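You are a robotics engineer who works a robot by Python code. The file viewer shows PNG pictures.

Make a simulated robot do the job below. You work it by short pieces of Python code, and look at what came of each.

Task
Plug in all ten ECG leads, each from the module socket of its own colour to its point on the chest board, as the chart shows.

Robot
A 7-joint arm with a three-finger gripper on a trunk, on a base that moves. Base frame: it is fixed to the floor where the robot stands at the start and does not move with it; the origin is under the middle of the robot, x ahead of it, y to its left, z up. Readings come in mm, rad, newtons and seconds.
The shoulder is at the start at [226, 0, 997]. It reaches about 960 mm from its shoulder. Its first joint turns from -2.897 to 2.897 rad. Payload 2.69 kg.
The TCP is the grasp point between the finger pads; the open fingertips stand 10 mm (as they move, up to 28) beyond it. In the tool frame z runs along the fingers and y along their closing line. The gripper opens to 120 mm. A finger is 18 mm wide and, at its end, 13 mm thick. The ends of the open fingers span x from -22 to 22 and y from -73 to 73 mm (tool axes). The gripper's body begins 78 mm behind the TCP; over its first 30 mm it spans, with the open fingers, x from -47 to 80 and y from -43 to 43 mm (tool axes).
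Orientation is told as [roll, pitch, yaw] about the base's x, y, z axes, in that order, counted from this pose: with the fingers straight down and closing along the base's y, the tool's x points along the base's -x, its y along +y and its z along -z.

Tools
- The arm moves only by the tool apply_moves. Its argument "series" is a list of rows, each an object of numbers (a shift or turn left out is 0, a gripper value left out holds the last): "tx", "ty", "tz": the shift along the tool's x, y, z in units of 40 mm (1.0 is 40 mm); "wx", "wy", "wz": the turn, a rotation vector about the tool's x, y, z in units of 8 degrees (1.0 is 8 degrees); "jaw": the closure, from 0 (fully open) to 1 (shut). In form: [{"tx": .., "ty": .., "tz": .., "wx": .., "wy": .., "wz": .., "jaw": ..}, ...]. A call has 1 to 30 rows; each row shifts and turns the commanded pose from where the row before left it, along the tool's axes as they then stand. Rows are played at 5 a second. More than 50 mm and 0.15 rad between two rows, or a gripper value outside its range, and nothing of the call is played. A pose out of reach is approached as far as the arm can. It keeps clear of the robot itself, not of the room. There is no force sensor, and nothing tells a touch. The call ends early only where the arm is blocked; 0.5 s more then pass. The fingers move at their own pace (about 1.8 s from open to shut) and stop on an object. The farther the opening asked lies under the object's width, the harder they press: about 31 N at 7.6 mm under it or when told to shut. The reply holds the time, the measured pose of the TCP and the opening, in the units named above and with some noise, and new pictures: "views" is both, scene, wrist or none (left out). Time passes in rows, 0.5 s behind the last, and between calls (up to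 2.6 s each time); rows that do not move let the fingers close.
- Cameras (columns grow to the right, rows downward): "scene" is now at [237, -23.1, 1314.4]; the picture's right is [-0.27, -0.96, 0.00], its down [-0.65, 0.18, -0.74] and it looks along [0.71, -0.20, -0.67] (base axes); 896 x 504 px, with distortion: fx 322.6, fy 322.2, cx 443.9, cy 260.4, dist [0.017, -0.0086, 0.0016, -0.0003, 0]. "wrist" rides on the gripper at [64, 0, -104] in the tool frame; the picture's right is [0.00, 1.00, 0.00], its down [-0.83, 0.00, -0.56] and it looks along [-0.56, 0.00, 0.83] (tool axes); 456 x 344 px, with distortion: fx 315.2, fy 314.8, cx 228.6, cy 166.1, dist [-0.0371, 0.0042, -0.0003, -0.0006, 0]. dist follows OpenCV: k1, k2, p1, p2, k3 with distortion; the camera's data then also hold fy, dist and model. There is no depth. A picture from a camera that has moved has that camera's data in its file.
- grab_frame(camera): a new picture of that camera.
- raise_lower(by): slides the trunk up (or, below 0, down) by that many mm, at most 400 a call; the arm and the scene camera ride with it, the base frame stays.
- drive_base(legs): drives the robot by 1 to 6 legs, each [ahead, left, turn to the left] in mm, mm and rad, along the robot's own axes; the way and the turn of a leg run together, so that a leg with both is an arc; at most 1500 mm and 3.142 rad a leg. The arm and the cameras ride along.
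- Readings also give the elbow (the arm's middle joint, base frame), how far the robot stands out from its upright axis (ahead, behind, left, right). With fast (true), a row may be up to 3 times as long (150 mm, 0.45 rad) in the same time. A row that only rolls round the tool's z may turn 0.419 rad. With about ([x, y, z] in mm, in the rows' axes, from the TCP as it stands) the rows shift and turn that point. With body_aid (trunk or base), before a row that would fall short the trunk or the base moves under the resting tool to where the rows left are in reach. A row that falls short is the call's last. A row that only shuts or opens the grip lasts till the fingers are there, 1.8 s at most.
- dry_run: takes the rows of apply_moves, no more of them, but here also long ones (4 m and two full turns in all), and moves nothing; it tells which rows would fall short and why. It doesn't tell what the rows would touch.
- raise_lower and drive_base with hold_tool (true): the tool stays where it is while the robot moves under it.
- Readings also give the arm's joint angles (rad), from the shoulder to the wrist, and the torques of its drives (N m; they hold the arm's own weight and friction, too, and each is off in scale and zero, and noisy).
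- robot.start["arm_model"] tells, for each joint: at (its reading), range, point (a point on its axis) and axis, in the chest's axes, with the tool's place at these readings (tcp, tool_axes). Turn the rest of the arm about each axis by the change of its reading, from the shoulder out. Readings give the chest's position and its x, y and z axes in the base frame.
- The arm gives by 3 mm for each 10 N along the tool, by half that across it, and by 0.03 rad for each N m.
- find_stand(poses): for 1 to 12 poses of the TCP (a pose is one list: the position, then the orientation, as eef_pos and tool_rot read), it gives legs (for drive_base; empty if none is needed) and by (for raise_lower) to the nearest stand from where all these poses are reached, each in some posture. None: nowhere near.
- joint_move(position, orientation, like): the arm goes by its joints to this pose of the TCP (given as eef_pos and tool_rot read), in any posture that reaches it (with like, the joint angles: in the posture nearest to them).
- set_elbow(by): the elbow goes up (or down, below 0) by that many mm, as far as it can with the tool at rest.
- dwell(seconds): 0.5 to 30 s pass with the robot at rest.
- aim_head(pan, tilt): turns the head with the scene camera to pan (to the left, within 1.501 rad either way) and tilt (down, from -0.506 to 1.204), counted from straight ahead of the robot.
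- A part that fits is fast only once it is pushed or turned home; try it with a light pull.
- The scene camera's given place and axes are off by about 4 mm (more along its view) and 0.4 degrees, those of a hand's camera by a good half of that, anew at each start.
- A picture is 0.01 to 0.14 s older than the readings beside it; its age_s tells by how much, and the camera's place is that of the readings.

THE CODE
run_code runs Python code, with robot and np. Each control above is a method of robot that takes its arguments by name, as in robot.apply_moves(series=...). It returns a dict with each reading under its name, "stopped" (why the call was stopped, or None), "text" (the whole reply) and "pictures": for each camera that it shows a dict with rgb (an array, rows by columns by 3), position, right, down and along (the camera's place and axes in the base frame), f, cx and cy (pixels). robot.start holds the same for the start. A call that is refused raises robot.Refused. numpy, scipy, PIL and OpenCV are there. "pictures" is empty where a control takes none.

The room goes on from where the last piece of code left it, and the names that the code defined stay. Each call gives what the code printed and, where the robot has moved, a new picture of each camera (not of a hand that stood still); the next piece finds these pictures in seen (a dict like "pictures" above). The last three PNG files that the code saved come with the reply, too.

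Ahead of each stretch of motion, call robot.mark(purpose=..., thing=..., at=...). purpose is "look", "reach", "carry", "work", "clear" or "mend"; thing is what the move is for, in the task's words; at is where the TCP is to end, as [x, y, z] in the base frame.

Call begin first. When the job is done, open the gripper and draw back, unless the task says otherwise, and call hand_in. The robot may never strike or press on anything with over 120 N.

Request:
begin()

```text
The code runs in /workdir/runs/start0.
clock: 0.0
eef_pos: [222.2, -430.7, 1010.1]
tool_rot: [0.001, 0.0, -0.003]
grip_width: 119.9
joint angles: [0.541, 2.014, 1.234, 1.824, -2.093, -1.754, -2.489]
joint torques: [-0.05, 19.59, -10.99, -2.54, -0.02, 0.01, -0.07]
elbow: [479.2, -192.6, 1159.4]
trunk travel left (down, up): [-574.0, 39.0]
robot x, y, heading: [-2.2, -2.0, 0.002]
stands out: [556.0, 306.0, 306.0, 512.0]
chest position: [124.8, -0.5, 997.9]
chest axes: [[1.0, 0.0, 0.0], [0.0, 1.0, 0.0], [0.0, 0.0, 1.0]]
head pan, tilt: [-0.278, 0.74]
at 0 s; pictures: scene, wrist
```

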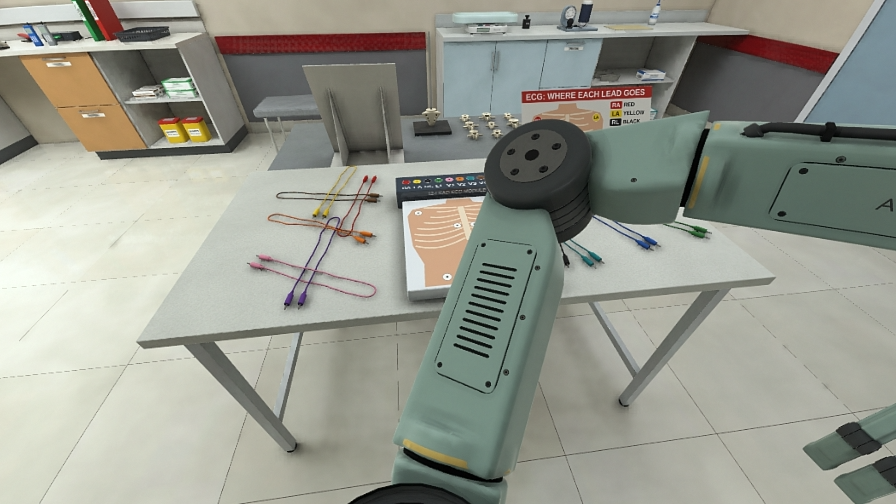

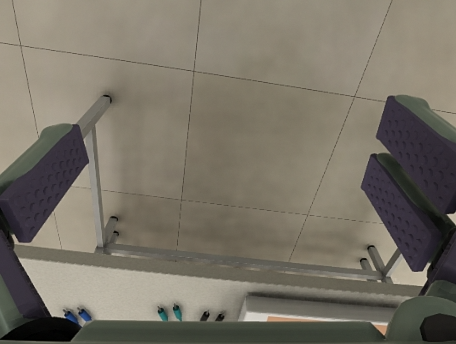

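```python
import pprint
s=robot.start
for k,v in s.items():
    if k!='pictures': print(k, ':', v)
for k,v in s['pictures'].items():
    print(k,{a:(b if a!='rgb' else b.shape) for a,b in v.items()})
print([m for m in dir(robot) if not m.startswith('_')])
from PIL import Image
im=Image.fromarray(s['pictures']['scene']['rgb'])
im.crop((220,70,740,330)).resize((1560,780),Image.LANCZOS).save('a.png')
```

```text
stopped : None
text : clock: 0.0
eef_pos: [222.2, -430.7, 1010.1]
tool_rot: [0.001, 0.0, -0.003]
grip_width: 119.9
joint angles: [0.541, 2.014, 1.234, 1.824, -2.093, -1.754, -2.489]
joint torques: [-0.05, 19.59, -10.99, -2.54, -0.02, 0.01, -0.07]
elbow: [479.2, -192.6, 1159.4]
trunk travel left (down, up): [-574.0, 39.0]
robot x, y, heading: [-2.2, -2.0, 0.002]
stands out: [556.0, 306.0, 306.0, 512.0]
chest position: [124.8, -0.5, 997.9]
chest axes: [[1.0, 0.0, 0.0], [0.0, 1.0, 0.0], [0.0, 0.0, 1.0]]
head pan, tilt: [-0.278, 0.74]
clock : 0.0
eef_pos : [222.2, -430.7, 1010.1]
tool_rot : [0.001, 0.0, -0.003]
grip_width : 119.9
joint angles : [0.541, 2.014, 1.234, 1.824, -2.093, -1.754, -2.489]
joint torques : [-0.05, 19.59, -10.99, -2.54, -0.02, 0.01, -0.07]
elbow : [479.2, -192.6, 1159.4]
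trunk travel left (down, up) : [-574.0, 39.0]
robot x, y, heading : [-2.2, -2.0, 0.002]
stands out : [556.0, 306.0, 306.0, 512.0]
chest position : [124.8, -0.5, 997.9]
chest axes : [[1.0, 0.0, 0.0], [0.0, 1.0, 0.0], [0.0, 0.0, 1.0]]
head pan, tilt : [-0.278, 0.74]
arm_model : {'at': [0.5407, 2.01428, 1.2343, 1.82317, -2.09248, -1.75353, -2.48936], 'range': [[-2.86234, 2.86234], [-1.15192, 2.16421], [-2.56563, 2.56563], [0.03491, 2.56563], [-2.86234, 2.86234], [-2.00713, 2.00713], [-3.00197, 3.00197]], 'point': [[100.0, 0.0, 100.0], [100.0, 0.0, 0.0], [183.6, -50.2, 46.3], [357.3, -193.4, 165.0], [288.4, -284.5, 203.2], [97.1, -430.6, 247.7], [97.1, -430.6, 177.7]], 'axis': [[0.0, 0.0, -1.0], [-0.5148, -0.8573, 0.0], [0.7744, -0.465, 0.4291], [0.1773, -0.4916, -0.8526], [-0.7815, -0.5969, 0.1817], [-0.607, 0.7947, 0.0001], [-0.0001, 0.0001, -1.0]], 'slides': [False, False, False, False, False, False, False], 'tcp': [97.1, -430.6, 12.3], 'tool_axes': [[-1.0, 0.0, 0.0001], [0.0, 1.0, 0.0001], [-0.0001, 0.0001, -1.0]]}
scene {'position': array([ 237. ,  -23.1, 1314.4]), 'right': array([-0.274 , -0.9617,  0.    ]), 'down': array([-0.648 ,  0.1846, -0.739 ]), 'along': array([ 0.7107, -0.2025, -0.6738]), 'f': 322.6, 'cx': 443.9, 'cy': 260.4, 'fy': 322.2, 'dist': array([ 0.017 , -0.0086,  0.0016, -0.0003,  0.    ]), 'model': 'radial', 'age_s': 0.014, 'rgb': (504, 896, 3)}
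wrist {'position': array([ 160.1, -429.5, 1114.3]), 'right': array([-3.2e-03,  1.0e+00, -5.0e-04]), 'down': array([0.831 , 0.003 , 0.5563]), 'along': array([ 0.5563,  0.0015, -0.831 ]), 'f': 315.2, 'cx': 228.6, 'cy': 166.1, 'fy': 314.8, 'dist': array([-0.0371,  0.0042, -0.0003, -0.0006,  0.    ]), 'model': 'radial', 'age_s': 0.026, 'rgb': (344, 456, 3)}
['Refused', 'start']
at 0 s; pictures: a.png
```

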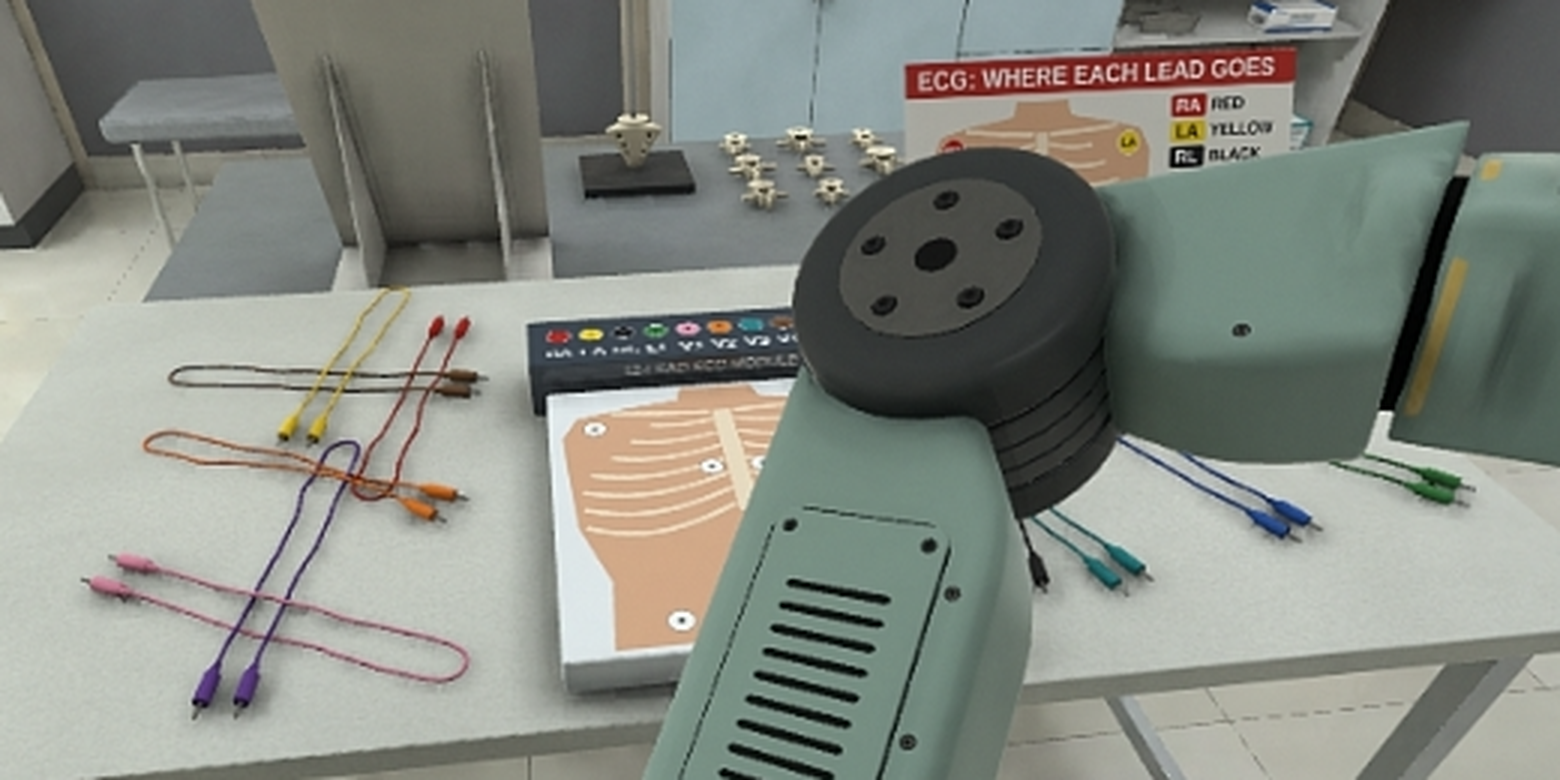

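```python
import cv2, numpy as np
from PIL import Image, ImageDraw
from scipy.spatial.transform import Rotation as Rot
np.set_printoptions(precision=3,suppress=True,linewidth=150)
def Kd(c):
    return np.array([[c['f'],0,c['cx']],[0,c['fy'],c['cy']],[0,0,1.]]),np.array(c['dist'],float)
def camR(c):
    M=np.array([c['right'],c['down'],c['along']],float).T
    u,_,vt=np.linalg.svd(M); return u@vt
def ray(c,uv):
    K,d=Kd(c); p=cv2.undistortPoints(np.array(uv,float).reshape(-1,1,2),K,d).reshape(-1,2)
    r=np.c_[p,np.ones(len(p))]@camR(c).T
    r/=np.linalg.norm(r,axis=1)[:,None]
    return r[0] if np.ndim(uv)==1 else r
def onz(c,uv,z):
    r=ray(c,uv); o=np.array(c['position'],float)
    t=(z-o[2])/r[...,2]
    return o+r*(t[...,None] if np.ndim(t) else t)
def proj(c,P):
    K,d=Kd(c); Q=(np.array(P,float).reshape(-1,3)-c['position'])@camR(c)
    uv=cv2.projectPoints(Q,np.zeros(3),np.zeros(3),K,d)[0].reshape(-1,2)
    return uv[0] if np.ndim(P)==1 else uv
def crop(c,box,sc,name,grid=0,marks=None):
    rgb=c['rgb'] if isinstance(c,dict) else c
    im=Image.fromarray(rgb).crop(box); im=im.resize((int(im.width*sc),int(im.height*sc)),Image.BICUBIC)
    d=ImageDraw.Draw(im)
    if grid:
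        for x in range((box[0]//grid+1)*grid,box[2],grid):
            X=(x+.5-box[0])*sc; d.line([(X,0),(X,8)],fill=(255,255,0)); d.text((X+2,8),str(x),fill=(255,255,0))
        for y in range((box[1]//grid+1)*grid,box[3],grid):
            Y=(y+.5-box[1])*sc; d.line([(0,Y),(8,Y)],fill=(255,255,0)); d.text((10,Y-5),str(y),fill=(255,255,0))
    if marks is not None:
        for m in marks:
            X=(m[0]+.5-box[0])*sc;Y=(m[1]+.5-box[1])*sc
            d.line([(X-4,Y),(X+4,Y)],fill=(0,255,255));d.line([(X,Y-4),(X,Y+4)],fill=(0,255,255))
    if name: im.save(name)
    return im
c0=robot.start['pictures']['scene']; w0=robot.start['pictures']['wrist']
print('feet',onz(c0,(293,449),0),onz(c0,(623,404),0))
for z in (700,750,800):
    print(z,[onz(c0,p,z) for p in [(137,342),(776,278),(247,172),(200,345),(718,290)]])
print('wrist feet',onz(w0,(107,98),0),onz(w0,(113,219),0),onz(w0,(371,248),0))
for z in (700,750,800):
    print(z,[onz(c0,p,z) for p in [(591,262),(601,261),(648,246)]],[onz(w0,p,z) for p in [(163,315),(178,314),(85,316)]])
```

```text
feet [788.454 394.654   0.   ] [ 596.433 -878.84     0.   ]
700 [array([815.027, 513.504, 700.   ]), array([  579.042, -1036.534,   700.   ]), array([1610.589,  407.832,  700.   ]), array([768.028, 378.836, 700.   ]), array([ 586.585, -850.634,  700.   ])]
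750 [array([767.987, 469.835, 750.   ]), array([ 551.206, -954.06 ,  750.   ]), array([1498.806,  372.763,  750.   ]), array([724.813, 346.126, 750.   ]), array([ 558.136, -783.289,  750.   ])]
800 [array([720.947, 426.166, 800.   ]), array([ 523.371, -871.587,  800.   ]), array([1387.023,  337.694,  800.   ]), array([681.598, 313.416, 800.   ]), array([ 529.687, -715.945,  800.   ])]
wrist feet [ 601.001 -883.03     0.   ] [1215.705 -984.246    0.   ] [1418.455  317.378    0.   ]
700 [array([ 766.034, -602.836,  700.   ]), array([ 762.037, -632.28 ,  700.   ]), array([ 781.311, -806.364,  700.   ])] [array([ 859.509, -581.384,  700.   ]), array([ 854.784, -545.674,  700.   ]), array([ 868.146, -768.547,  700.   ])]
750 [array([ 722.981, -555.657,  750.   ]), array([ 719.309, -582.704,  750.   ]), array([ 737.014, -742.621,  750.   ])] [array([ 775.1  , -563.054,  750.   ]), array([ 770.945, -531.653,  750.   ]), array([ 782.695, -727.629,  750.   ])]
800 [array([ 679.928, -508.478,  800.   ]), array([ 676.582, -533.129,  800.   ]), array([ 692.718, -678.879,  800.   ])] [array([ 690.692, -544.724,  800.   ]), array([ 687.107, -517.633,  800.   ]), array([ 697.244, -686.711,  800.   ])]
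at 0 s; pictures: none, as the robot has not moved
```

```python
crop(w0,(0,80,456,344),3.5,'a.png',grid=20)
crop(c0,(780,380,896,504),6,'b.png',grid=20)
wt=dict(w0); wt.update(position=np.array([64,0,-104.]),right=np.array([0,1.,0]),down=np.array([-.831,0,-.5563]),along=np.array([-.5563,0,.831]))
def ony(c,uv,y):
    r=ray(c,uv);o=c['position'];return o+r*(y-o[1])/r[1]
for p in [(78,124),(89,162),(22,243),(0,200)]: print(p,ony(wt,p,-60))
for p in [(388,96),(376,136),(371,154),(360,187),(420,270),(444,240)]: print(p,ony(wt,p,60))
```

```text
(78, 124) [  8.657 -60.      8.854]
(89, 162) [ -9.42  -60.      8.833]
(22, 243) [ -4.68  -60.    -41.647]
(0, 200) [ 11.393 -60.    -41.464]
(388, 96) [20.731 60.     8.091]
(376, 136) [ 3.465 60.     8.457]
(371, 154) [-5.028 60.     8.273]
(360, 187) [-23.42   60.      9.401]
(420, 270) [-17.032  60.    -41.576]
(444, 240) [ -0.977  60.    -43.996]
at 0 s; pictures: a.png, b.png
```

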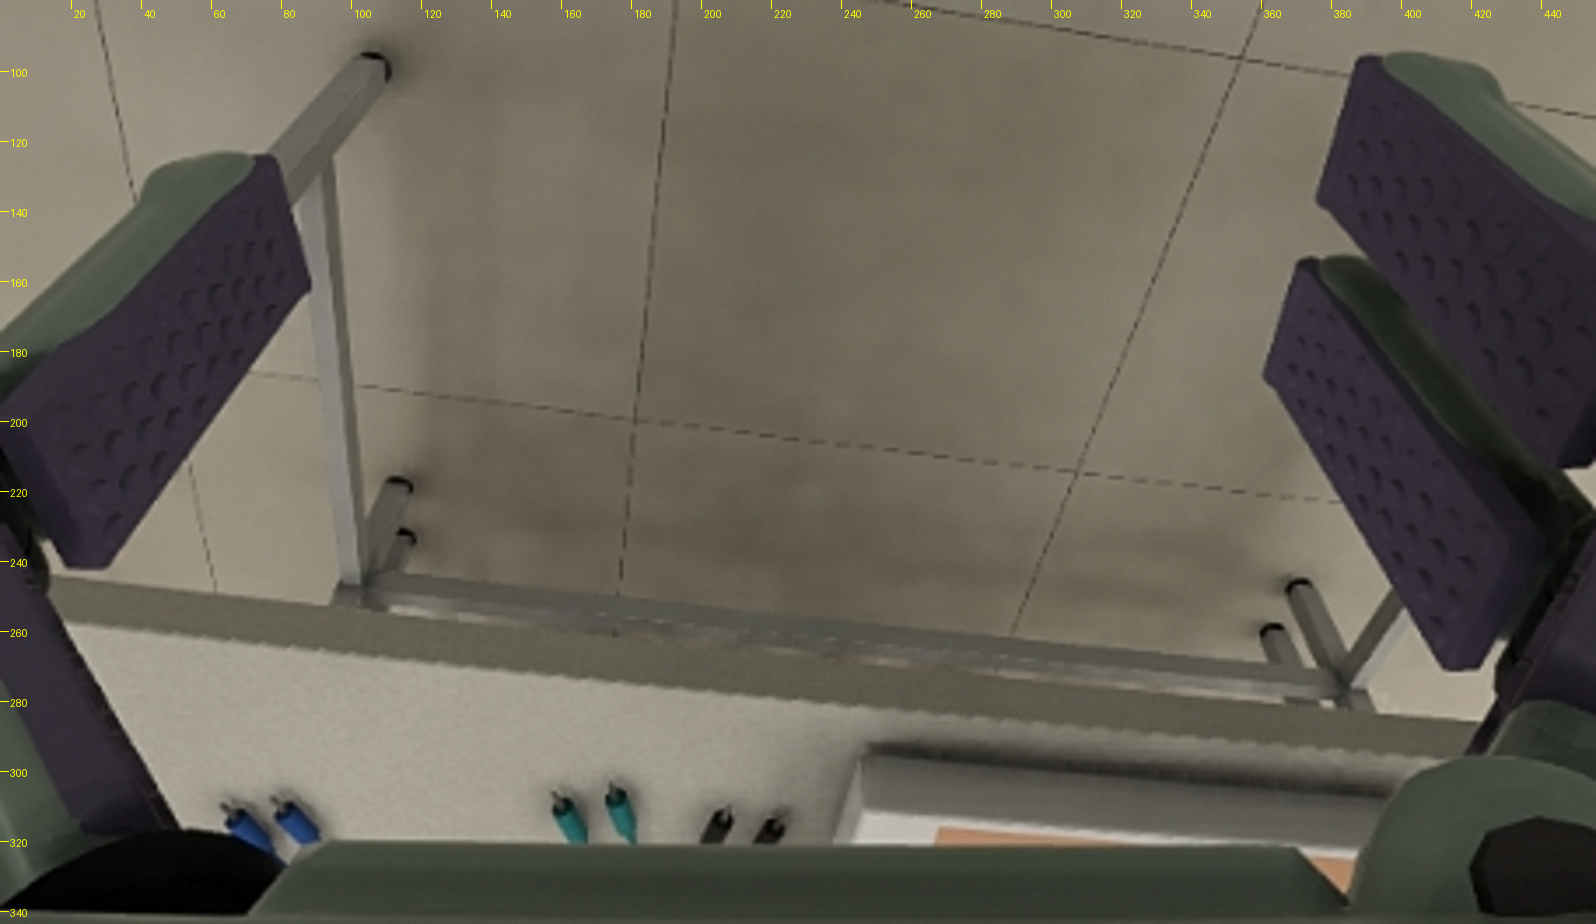

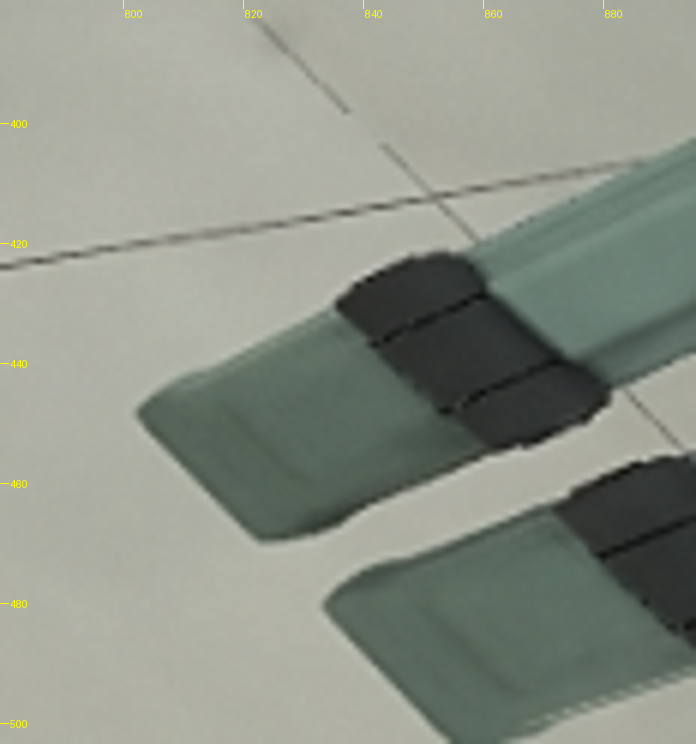

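```python
zt=807
A=onz(c0,(137,342),zt);B=onz(c0,(776,278),zt)
ey=(A-B)/np.linalg.norm(A-B); ex=np.array([ey[1],-ey[0],0]); O=(A+B)/2
print(O,ex,np.arctan2(ex[1],ex[0]),np.linalg.norm(A-B))
def T(p): d=p-O; return np.array([d@ex,d@ey,p[2]])
for n,p,z in [('board FL',(408,291),zt+30),('board BL',(402.5,201.5),zt+30),('RA sock',(406,182),zt+45),('V2 sock',(460,179),zt+45),('purple',(289,299),zt+6),('pink',(257,266),zt+6),('red',(366,179),zt+6),('yel',(316,213),zt+6),('brown',(373,200),zt+6),('orange',(360,240),zt+6),('green',(697,234),zt+6),('blue',(644,245),zt+6),('teal',(588,261),zt+6),('black',(566,260),zt+6),('table BL',(247,172),zt)]:
    print(n,T(onz(c0,p,z)))
print('board FR',T(onz(w0,(247,296),zt)))
print('robot',T(np.array([0,0,0.])))
```

```text
[ 616.918 -219.994  807.   ] [ 0.989 -0.151  0.   ] -0.15108465048891442 1294.843692615362
board FL [ 33.545 153.613 837.   ]
board BL [367.105 153.867 837.   ]
RA sock [447.112 139.88  852.   ]
V2 sock [445.113 -18.427 852.   ]
purple [ 64.741 394.948 813.   ]
pink [175.381 488.17  813.   ]
red [554.252 265.64  813.   ]
yel [376.622 391.712 813.   ]
brown [424.748 239.257 813.   ]
orange [241.11  264.701 813.   ]
green [ 159.093 -577.319  813.   ]
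blue [ 134.855 -420.268  813.   ]
teal [  96.874 -260.027  813.   ]
black [ 106.399 -211.441  813.   ]
table BL [662.662 660.034 807.   ]
board FR [  31.652 -175.212  807.   ]
robot [-643.002  124.635    0.   ]
at 0 s; pictures: none, as the robot has not moved
```

```python
robot.mark(purpose='reach',thing='ECG leads on the table',at=[395,-630,1010])
r=robot.drive_base(legs=[[254,-151,-0.153]])
print(r['text'])
c1=r['pictures']['scene']
```

```text
clock: 2.3
eef_pos: [392.8, -631.7, 1009.3]
tool_rot: [0.001, -0.002, -0.156]
grip_width: 119.9
joint angles: [0.541, 2.014, 1.234, 1.824, -2.093, -1.754, -2.489]
joint torques: [0.07, 19.49, -11.16, -3.14, -0.04, -0.06, -0.14]
elbow: [688.3, -439.6, 1163.1]
trunk travel left (down, up): [-574.0, 39.0]
robot x, y, heading: [239.2, -173.7, -0.156]
stands out: [556.0, 306.0, 306.0, 512.0]
chest position: [363.0, -191.2, 997.4]
chest axes: [[0.9881, -0.1541, -0.0003], [0.1541, 0.9881, 0.0002], [0.0003, -0.0002, 1.0]]
head pan, tilt: [-0.278, 0.74]
at 2 s; pictures: scene, wrist
```

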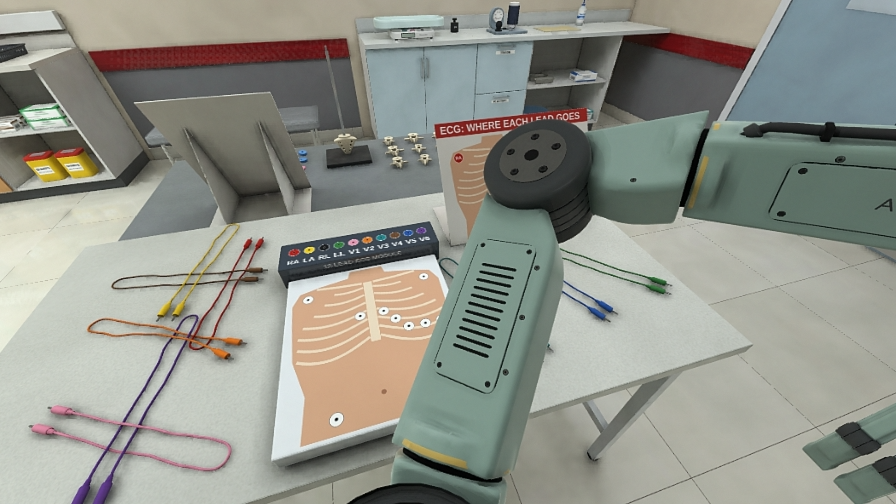

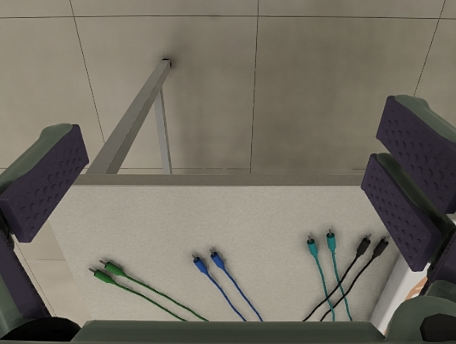

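```python
def avg(cam,n=6):
    fs=[robot.grab_frame(camera=cam)['pictures'][cam] for _ in range(n)]
    c=dict(fs[-1]); c['rgb']=np.mean([f['rgb'].astype(float) for f in fs],0).round().astype(np.uint8)
    for k in ('position','right','down','along'): c[k]=np.mean([f[k] for f in fs],0)
    return c
c1=avg('scene',4); w1=avg('wrist',3)
crop(c1,(260,200,470,480),5,'a.png',grid=20)
crop(c1,(10,210,280,504),5,'b.png',grid=20)
crop(w1,(70,210,420,330),4.5,'c.png',grid=20)
print(c1['position'],c1['along'])
```

```text
[ 469.9 -231.  1314.3] [ 0.671 -0.309 -0.674]
at 2 s; pictures: a.png, b.png, c.png
```

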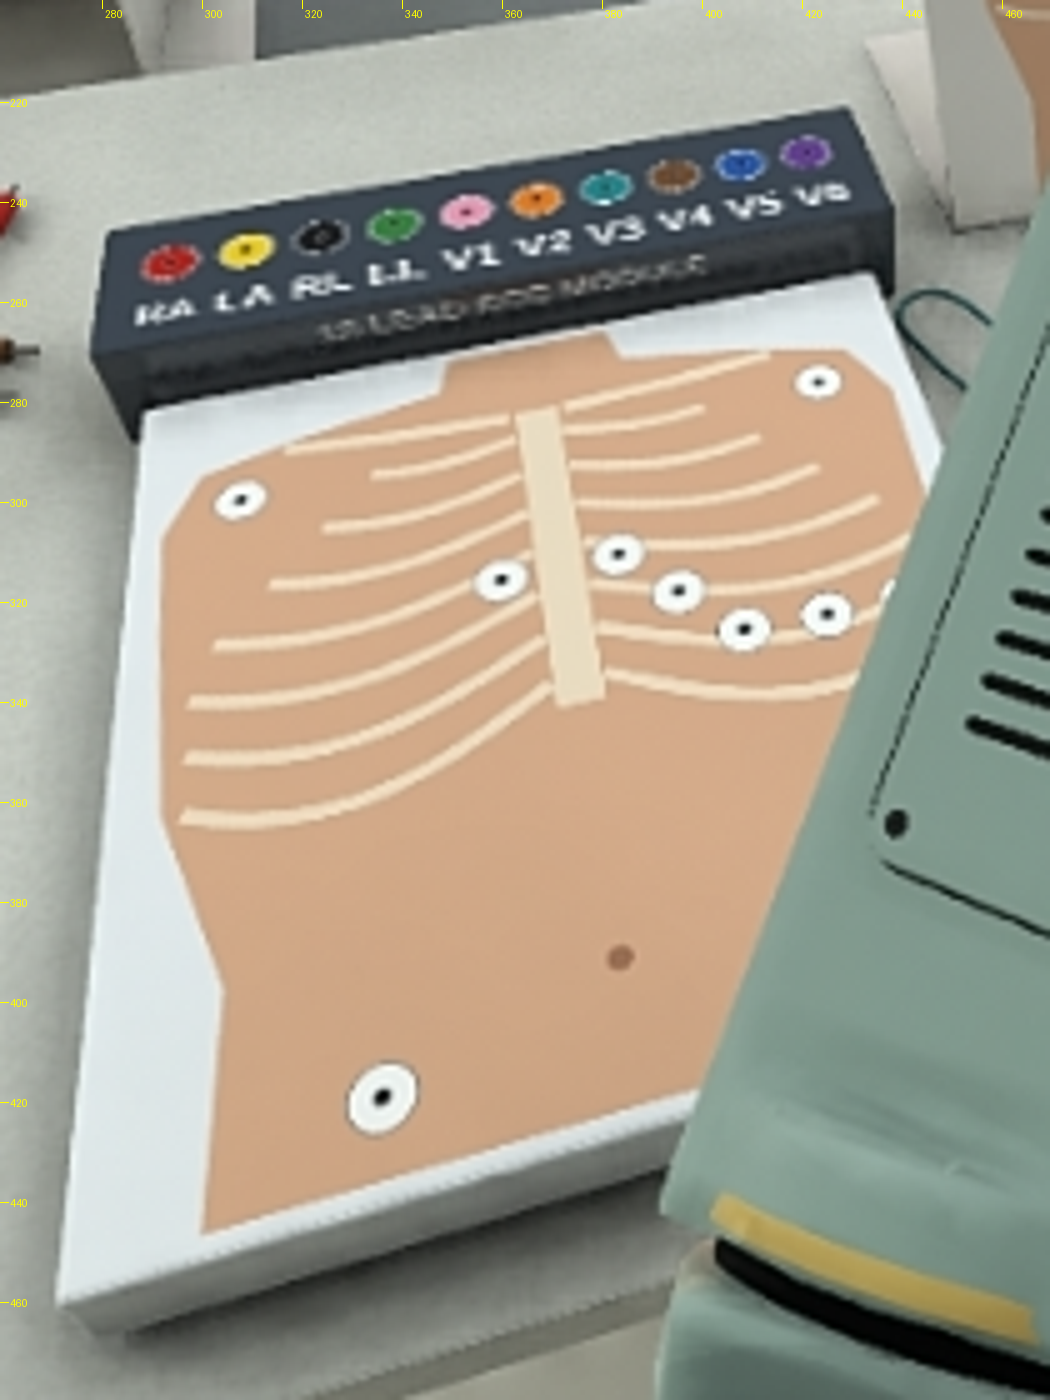

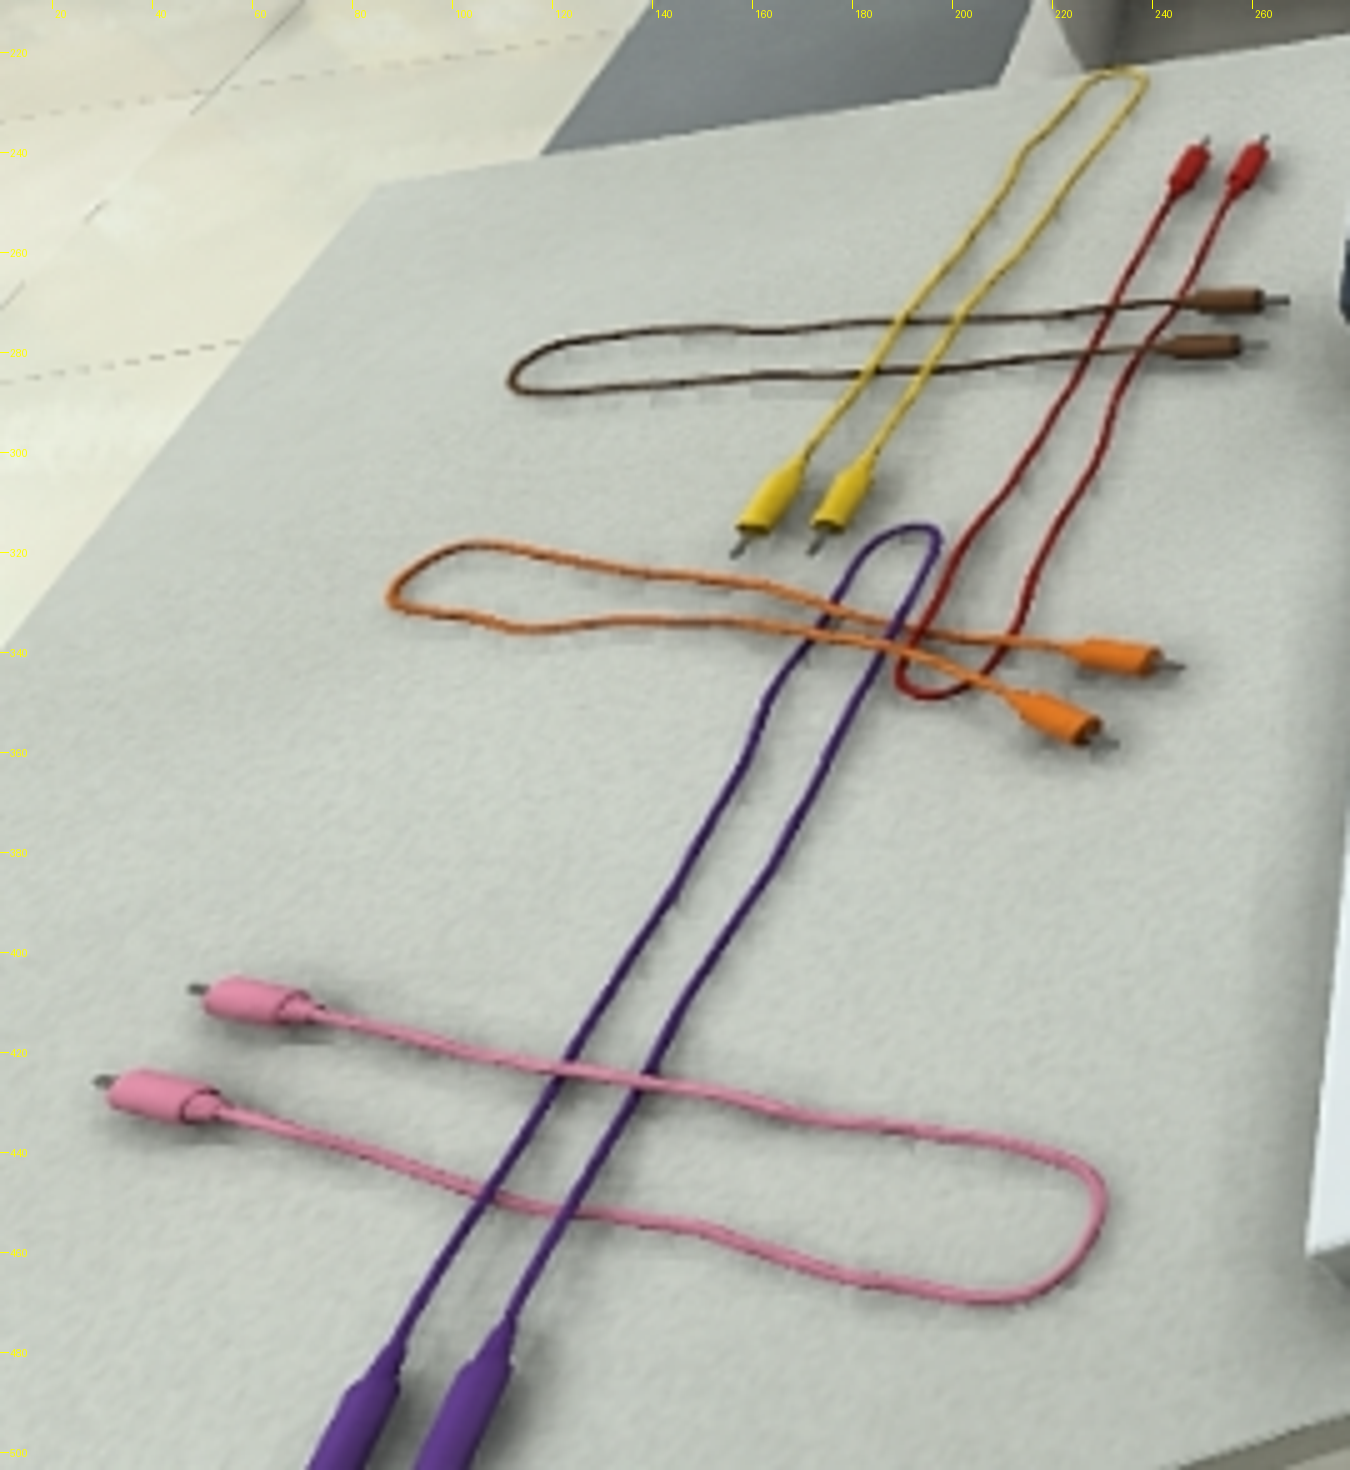

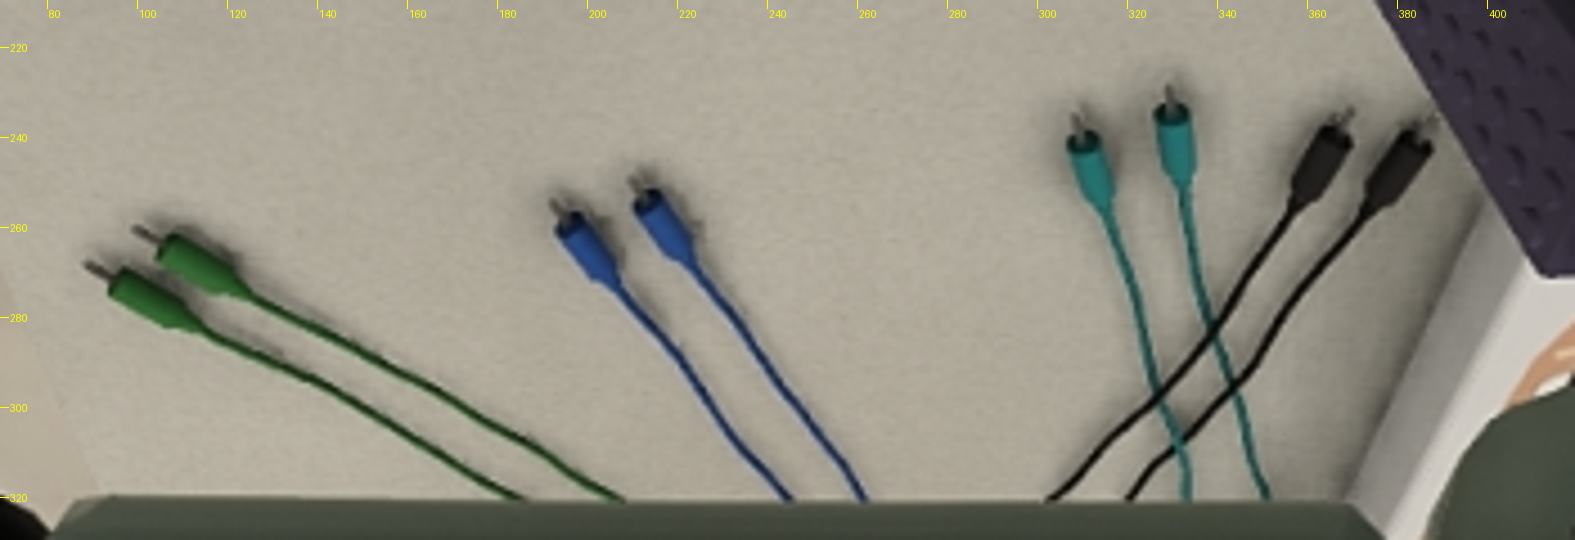

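```python
def tri(obs):
    A=np.zeros((3,3));b=np.zeros(3)
    for c,uv in obs:
        r=ray(c,uv);M=np.eye(3)-np.outer(r,r);A+=M;b+=M@np.array(c['position'],float)
    p=np.linalg.solve(A,b)
    return p,[round(float(np.linalg.norm(proj(c,p)-uv)),2) for c,uv in obs]
def f0(X,Y): return (220+X/3-.5,70+Y/3-.5)
def fa(X,Y): return (260+X/5-.5,200+Y/5-.5)
def fb(X,Y): return (10+X/5-.5,210+Y/5-.5)
def fc(X,Y): return (70+X/4.5-.5,210+Y/4.5-.5)
for n,o in [('RA',[(c0,f0(595,429)),(c1,fa(240,499))]),('V1',[(c0,f0(712,466)),(c1,fa(501,580))]),('RL',[(c0,f0(682,621)),(c1,fa(382,1097))]),
 ('mLA',[(c0,f0(591,335)),(c1,fa(246,249))]),('mV2',[(c0,f0(720,327)),(c1,fa(536,199))]),
 ('brown',[(c0,f0(462,375)),(c1,fb(1228,301))]),('orange',[(c0,f0(441,492)),(c1,fb(1120,658))]),('pink',[(c0,f0(133,563)),(c1,fb(250,1000))]),
 ('blue',[(c0,f0(1270,524)),(w1,fc(655,218))]),('teal',[(c0,f0(1104,574)),(w1,fc(1175,140))]),('green',[(c0,f0(1433,492)),(w1,fc(197,263))])]:
    p,e=tri(o);print(n,p,T(p),e)
z=806
def L(c,a,b): return np.linalg.norm(onz(c,a,z)-onz(c,b,z)).round(1)
print('brown body,pin,relief',L(c1,fb(1198,301),fb(1260,301)),L(c1,fb(1260,301),fb(1290,301)),L(c1,fb(1172,302),fb(1198,301)))
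print('orange',L(c1,fb(1092,654),fb(1156,661)),L(c1,fb(1156,661),fb(1186,666)))
print('green body,pin,relief',L(w1,fc(167,247),fc(230,281)),L(w1,fc(133,229),fc(167,247)),L(w1,fc(230,281),fc(252,295)))
d=(onz(w1,fc(1172,117),z)-w1['position'])@w1['along'];print('diam',36/4.5*d/315)
print('pair gap',L(w1,fc(1083,143),fc(1172,117)),L(w1,fc(570,224),fc(647,201)),L(c1,fb(1228,301),fb(1207,347)))
```

```text
RA [ 984.741 -160.061  806.37 ] [354.613 114.611 806.37 ] [0.17, 0.24]
V1 [ 897.88  -246.902  807.22 ] [281.812  15.686 807.22 ] [0.1, 0.14]
RL [ 720.672 -167.303  806.223] [ 94.642  67.707 806.223] [0.19, 0.28]
mLA [1115.77  -186.36   830.813] [488.108 108.333 830.813] [0.16, 0.21]
mV2 [1094.433 -316.835  831.832] [486.652 -23.867 831.832] [0.24, 0.32]
brown [1165.22   -54.813  776.561] [517.194 245.824 776.561] [0.17, 0.24]
orange [965.887 -12.236 776.831] [313.724 257.915 776.831] [0.14, 0.2]
pink [941.565 244.254 775.47 ] [251.075 507.822 775.47 ] [0.25, 0.42]
blue [ 725.32  -703.301  775.858] [ 179.91  -461.486  775.858] [0.39, 0.65]
teal [ 705.062 -522.324  781.416] [ 132.643 -285.619  781.416] [0.98, 1.63]
green [ 720.768 -871.799  779.463] [ 200.77  -628.749  779.463] [0.49, 0.85]
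brown body,pin,relief 27.8 13.5 11.4
orange 24.9 12.0
green body,pin,relief 24.9 13.0 9.7
diam 11.038208098793666
pair gap 28.3 27.8 29.2
at 2 s; pictures: none, as the robot has not moved
```

```python
zt=770.5
A=onz(c0,(137,342),zt);B=onz(c0,(776,278),zt)
ey=(A-B)/np.linalg.norm(A-B); ex=np.array([ey[1],-ey[0],0]); O=(A+B)/2; O[2]=0
ez=np.array([0,0,1.]); RT=np.array([ex,ey,ez]).T
def T(p): return (np.array(p,float)-O)@RT
def W(p): return O+np.array(p,float)@RT.T
print(O,np.arctan2(ex[1],ex[0]))
S={}
for n,p in dict(RA=(240,499),V1=(501,580),V2=(618,553),V3=(678,591),V4=(744,629),V5=(827,614),LA=(818,382),RL=(382,1097)).items():
    S[n]=onz(c1,fa(*p),806.5); print(n,T(S[n]))
for n,p in zip('RA LA RL LL V1 V2 V3 V4 V5 V6'.split(),[(170,262),(246,249),(321,236),(394,224),(466,211),(536,199),(606,187),(674,175),(740,163),(806,152)]):
    S['m'+n]=onz(c1,fa(*p),831); print('m'+n,T(S['m'+n]))
for p in [(58,1303),(146,412),(870,273)]: print('board',T(onz(c1,fa(*p),806.5)))
for p in [(90,355),(107,233),(848,107),(895,207)]: print('module',T(onz(c1,fa(*p),831)))
print('shoulder',T(np.array(r['chest position'])+100*np.array(r['chest axes'][0])))
AM=robot.start['arm_model']; q0=np.array(AM['at']); AP=np.array(AM['point']); AX=np.array(AM['axis']); AX/=np.linalg.norm(AX,axis=1)[:,None]; QR=np.array(AM['range'])
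RD=np.diag([-1.,1,-1])
def rpy2R(e): return Rot.from_euler('xyz',e).as_matrix()@RD
def R2rpy(R): return Rot.from_matrix(R@RD).as_euler('xyz')
def rodr(a,t):
    K=np.array([[0,-a[2],a[1]],[a[2],0,-a[0]],[-a[1],a[0],0]]); return np.eye(3)+np.sin(t)*K+(1-np.cos(t))*K@K
def fk(q,ch):
    R=ch[1].copy();t=ch[0].copy();pts=[];axs=[]
    for i in range(7):
        p=R@AP[i]+t;a=R@AX[i];pts.append(p);axs.append(a)
        Q=rodr(a,q[i]-q0[i]);R=Q@R;t=Q@(t-p)+p
    return R@np.array(AM['tcp'])+t,R@RD,np.array(pts),np.array(axs)
def chest(r):
    u,_,vt=np.linalg.svd(np.array(r['chest axes'],float).T); return (np.array(r['chest position'],float),u@vt)
p,R,pts,axs=fk(r['joint angles'],chest(r));print(p,R2rpy(R),pts[3])
d=robot.dry_run(series=[dict(tx=-5,ty=10)]);print(d)
```

```text
[ 644.247 -234.158    0.   ] -0.15108465048891456
RA [325.835 124.865 806.5  ]
V1 [253.499  25.851 806.5  ]
V2 [254.105 -20.122 806.5  ]
V3 [228.752 -39.909 806.5  ]
V4 [203.843 -61.067 806.5  ]
V5 [201.837 -93.174 806.5  ]
LA [ 325.624 -119.016  806.5  ]
RL [ 65.657  77.903 806.5  ]
mRA [459.355 151.499 831.   ]
mLA [459.316 118.539 831.   ]
mRL [459.408  85.367 831.   ]
mLL [459.006  52.461 831.   ]
mV1 [459.496  19.336 831.   ]
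mV2 [459.487 -13.459 831.   ]
mV3 [459.479 -46.869 831.   ]
mV4 [459.741 -79.972 831.   ]
mV5 [ 460.28  -112.752  831.   ]
mV6 [ 460.025 -145.961  831.   ]
board [ 34.525 165.821 806.5  ]
board [389.113 164.984 806.5  ]
board [ 390.22  -159.852  806.5  ]
module [404.5   180.966 831.   ]
module [489.327 180.598 831.   ]
module [ 491.42 -175.36  831.  ]
module [ 405.908 -176.838  831.   ]
shoulder [-184.505   -0.225  997.37 ]
[ 392.381 -631.213 1009.492] [ 0.001  0.    -0.156] [ 686.243 -437.476 1162.173]
{'stopped': None, 'text': 'every row is in reach', 'every row is in reach': '', 'pictures': {}}
at 2 s; pictures: scene, wrist
```

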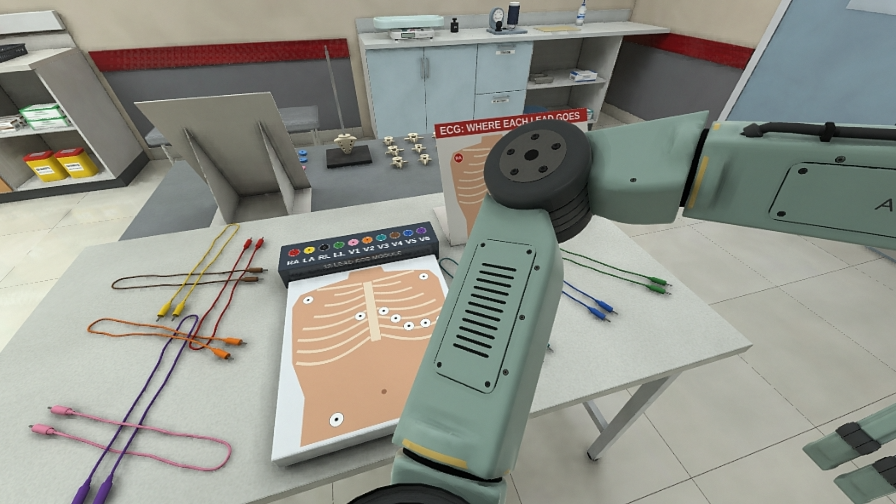

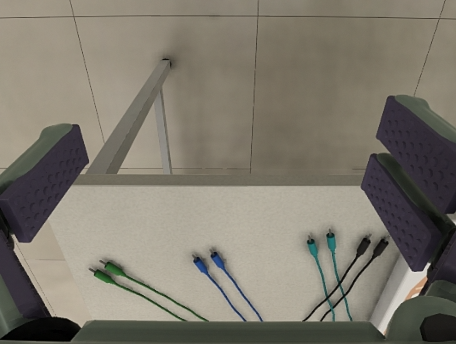

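```python
I3=(np.zeros(3),np.eye(3))
p,R,pts,axs=fk(np.zeros(7),I3);print(p,R,pts,axs,sep='\n')
Z_pts,Z_ax,Z_R=pts.copy(),np.round(axs),R.copy()
SH=np.array([100.,0,0]); LT=235.4
def wrap(a): return (a+np.pi)%(2*np.pi)-np.pi
def wrist_of_q4(q4): return Z_pts[3]+rodr(Z_ax[3],q4)@(Z_pts[5]-Z_pts[3])-SH
_q4=np.linspace(0.2,2.9,2000);_d=np.array([np.linalg.norm(wrist_of_q4(x)) for x in _q4])
print(_d[0],_d.max(),_q4[_d.argmax()],np.interp(2.5656,_q4,_d))
```

```text
[ 100.073    0.064 -955.325]
[[-1.  0.  0.]
 [ 0.  1. -0.]
 [-0. -0. -1.]]
[[ 100.       0.     100.   ]
 [ 100.       0.       0.   ]
 [  99.979    0.001 -107.948]
 [ 135.317    0.023 -359.977]
 [ 100.047    0.033 -475.137]
 [ 100.059    0.048 -719.925]
 [ 100.057    0.065 -789.925]]
[[ 0.  0. -1.]
 [-0. -1.  0.]
 [ 0.  0. -1.]
 [-0. -1. -0.]
 [-0.  0. -1.]
 [-0. -1. -0.]
 [-0.  0. -1.]]
723.3736480995798 723.3736480995798 0.2 272.14931808817096
at 2 s; pictures: none, as the robot has not moved
```

```python
def Rz(t): return rodr(np.array([0,0,1.]),t)
def Ry(t): return rodr(np.array([0,1.,0]),t)
def Rx(t): return rodr(np.array([1.,0,0]),t)
def zyz(M):
    # M = Rz(-a) Ry(-b) Rz(-c); two solutions
    b=np.arccos(np.clip(M[2,2],-1,1)); out=[]
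    for s in (1,-1):
        B=s*b; A_=np.arctan2(s*M[1,2],s*M[0,2]); C=np.arctan2(s*M[2,1],-s*M[2,0])
        out.append(np.array([-A_,-B,-C]))
    return out
def ik(p,R,ch,psi,marg=0.0):
    pc=ch[1].T@(p-ch[0]); Rc=ch[1].T@R; w=pc-LT*Rc[:,2]-SH; d=np.linalg.norm(w)
    if d>723 or d<262: return []
    q4=np.interp(d,_d[::-1],_q4[::-1]); w0_=wrist_of_q4(q4); u=w/d
    az=np.arctan2(w[1],w[0]); el=np.arctan2(np.hypot(w[0],w[1]),-w[2]); e0=np.arctan2(w0_[0],-w0_[2])
    M=rodr(u,psi)@Rz(az)@Ry(-(el-e0))
    out=[]
    for a in zyz(M):
        N=(M@Ry(-q4)).T@Rc@RD
        for b in zyz(N):
            q=np.r_[a,q4,b]
            m=np.minimum(q-QR[:,0],QR[:,1]-q).min()
            if m>marg: out.append((q,m,ch[0]+ch[1]@(SH+M@np.array([35.3,0,-360.]))))
    return out
def psi_of(q):
    M=Rz(-q[0])@Ry(-q[1])@Rz(-q[2]); w0_=wrist_of_q4(q[3]); w=M@w0_; u=w/np.linalg.norm(w)
    az=np.arctan2(w[1],w[0]); el=np.arctan2(np.hypot(w[0],w[1]),-w[2]); e0=np.arctan2(w0_[0],-w0_[2])
    return Rot.from_matrix(M@(Rz(az)@Ry(-(el-e0))).T).as_rotvec()@u
ch=chest(r); ps=psi_of(np.array(r['joint angles']));print(ps,ik(np.array(r['eef_pos']),rpy2R(r['tool_rot']),ch,ps))
D=np.pi/180
def Rpick(yaw,th):
    # yaw: direction of the pin in the table frame; th: lean of the tool toward the pin
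    d=RT@np.array([np.cos(yaw),np.sin(yaw),0]); z=np.sin(th)*d-np.cos(th)*ez; x=-np.cos(th)*d-np.sin(th)*ez
    return np.array([x,np.cross(z,x),z]).T
def Rins(yaw,th):
    d=RT@np.array([np.cos(yaw),np.sin(yaw),0]); z=np.cos(th)*d-np.sin(th)*ez; x=np.cos(th)*ez+np.sin(th)*d
    return np.array([x,np.cross(z,x),z]).T
def report(n,p,R,ch,side=None):
    s=''
    for psi in range(-150,151,15):
        so=[x for x in ik(p,R,ch,psi*D,0.03) if x[2][2]>905]
        s+=str(len(so)) if so else '.'
        if psi in(-15,0): s+='|'
    print(f'{n:14s}',s,round(np.linalg.norm(p-LT*R[:,2]-ch[0]-ch[1]@SH)))
def plugpose(c,a,b,z=776.5):
    # a: body centre, b: pin tip (pixels)
    P=T(onz(c,a,z));Q=T(onz(c,b,z));return P,np.arctan2(*(Q-P)[1::-1])
PL={}
PL['purple']=[plugpose(c0,f0(207,690),f0(194,718)),plugpose(c0,f0(246,690),f0(236,717))]
PL['pink']=[plugpose(c1,fb(250,1000),fb(190,989)),plugpose(c1,fb(153,1095),fb(95,1081))]
PL['orange']=[plugpose(c1,fb(1124,658),fb(1185,666)),plugpose(c1,fb(1062,720),fb(1119,744))]
PL['yellow']=[plugpose(c1,fb(769,502),fb(733,555)),plugpose(c1,fb(841,501),fb(809,553))]
PL['brown']=[plugpose(c1,fb(1229,301),fb(1290,301)),plugpose(c1,fb(1208,347),fb(1268,345))]
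PL['red']=[plugpose(c1,fb(1190,168),fb(1209,137)),plugpose(c1,fb(1249,166),fb(1268,136))]
PL['green']=[plugpose(w1,fc(150,298),fc(85,263)),plugpose(w1,fc(198,264),fc(133,229))]
PL['blue']=[plugpose(w1,fc(587,246),fc(553,200)),plugpose(w1,fc(663,223),fc(632,177))]
PL['teal']=[plugpose(w1,fc(1091,168),fc(1076,115)),plugpose(w1,fc(1176,142),fc(1169,87))]
PL['black']=[plugpose(w1,fc(1321,163),fc(1353,109)),plugpose(w1,fc(1399,166),fc(1437,115))]
for k,v in PL.items(): print(k,[(p.round(0),round(y/D)) for p,y in v])
S['V6']=W([203,-126,806.5]);S['LL']=W([65.6,-72,806.5])
for k,v in PL.items(): report(k,W(v[0][0])+[0,0,22],Rpick(v[0][1],15*D),ch)
for n,ys in [('mRA',[0]),('mV6',[0]),('V6',[-60,-30,0,30,60,90]),('V1',[-90,-60,-30,0]),('LA',[-90,-60,-30,0,45,90]),('RA',[-90,-45,0]),('RL',[-120,-90,-60]),('LL',[-120,-90,-60,60,90])]:
    for y in ys:
        R=Rins(y*D,15*D); report(f'{n} {y}',S[n]-R@np.array([-22,0,29]),R,ch)
```

```text
1.7521681656022914 [(array([ 0.542,  2.014,  1.235,  1.823, -2.091, -1.756, -2.488]), np.float64(0.15036386943395863), array([ 686.079, -437.721, 1162.096])), (array([0.542, 2.014, 1.235, 1.823, 1.051, 1.756, 0.653]), np.float64(0.15036386943395863), array([ 686.079, -437.721, 1162.096]))]
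purple [(array([ 68., 424., 776.]), 173), (array([ 65., 396., 776.]), 175)]
pink [(array([222., 517., 776.]), 66), (array([195., 531., 776.]), 64)]
orange [(array([284., 266., 776.]), -115), (array([261., 283., 776.]), -127)]
yellow [(array([410., 423., 776.]), 170), (array([402., 394., 776.]), 171)]
brown [(array([487., 255., 776.]), -106), (array([457., 260., 776.]), -104)]
red [(array([601., 288., 776.]), -13), (array([595., 259., 776.]), -15)]
green [(array([ 198., -644.,  776.]), -136), (array([ 178., -621.,  776.]), -135)]
blue [(array([ 167., -477.,  776.]), -157), (array([ 154., -449.,  776.]), -157)]
teal [(array([ 126., -300.,  776.]), -161), (array([ 113., -272.,  776.]), -165)]
black [(array([ 124., -219.,  776.]), 170), (array([ 126., -191.,  776.]), 166)]
purple         ..2222....|.|.....222.. 523
pink           .222222...|.|...222222. 600
orange         .1111.....|.|....22222. 590
yellow         ..........|.|.......... 774
brown          ..........|.|.......... 757
red            ..........|.|.......... 787
green          ..........|.|.......... 737
blue           .2222.....|.|...222222. 609
teal           ..111.....|.|....2222.. 463
black          ..222.....|.|....2222.. 435
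mRA 0          .2111.....|.|.....1111. 429
mV6 0          .1111.....|.|.....1112. 428
V6 -60         ..........|.|.....2211. 296
V6 -30         ..........|.|.......... 199
V6 0           ..........|.|.......... 212
V6 30          .1212.....|.|.......... 320
V6 60          .2112.....|.|.......... 443
V6 90          .1112.....|.|.......... 549
V1 -90         2.........|.|.....21122 527
V1 -60         ..........|.|.....2122. 409
V1 -30         .2........|.|.....2222. 287
V1 0           ..........|.|.......... 215
LA -90         ..........|.|.....2112. 536
LA -60         .2........|.|.....2222. 410
LA -30         .2111.....|.|.....1122. 311
LA 0           .2211.....|.|.....1111. 304
LA 45          .2212.....|.|........2. 457
LA 90          .2112.....|.|.......... 637
RA -90         ..........|.|.....2112. 641
RA -45         .2........|.|.....2122. 461
RA 0           .1111.....|.|.....1122. 306
RL -120        ..........|.|.....2211. 487
RL -90         ..........|.|.....2111. 425
RL -60         ..........|.|.....2112. 336
LL -120        ..........|.|.....2111. 414
LL -90         ..........|.|.....2112. 323
LL -60         ..........|.|.......... 216
LL 60          .2112.....|.|.......... 330
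LL 90          .1112.....|.|.......... 420
at 2 s; pictures: none, as the robot has not moved
```

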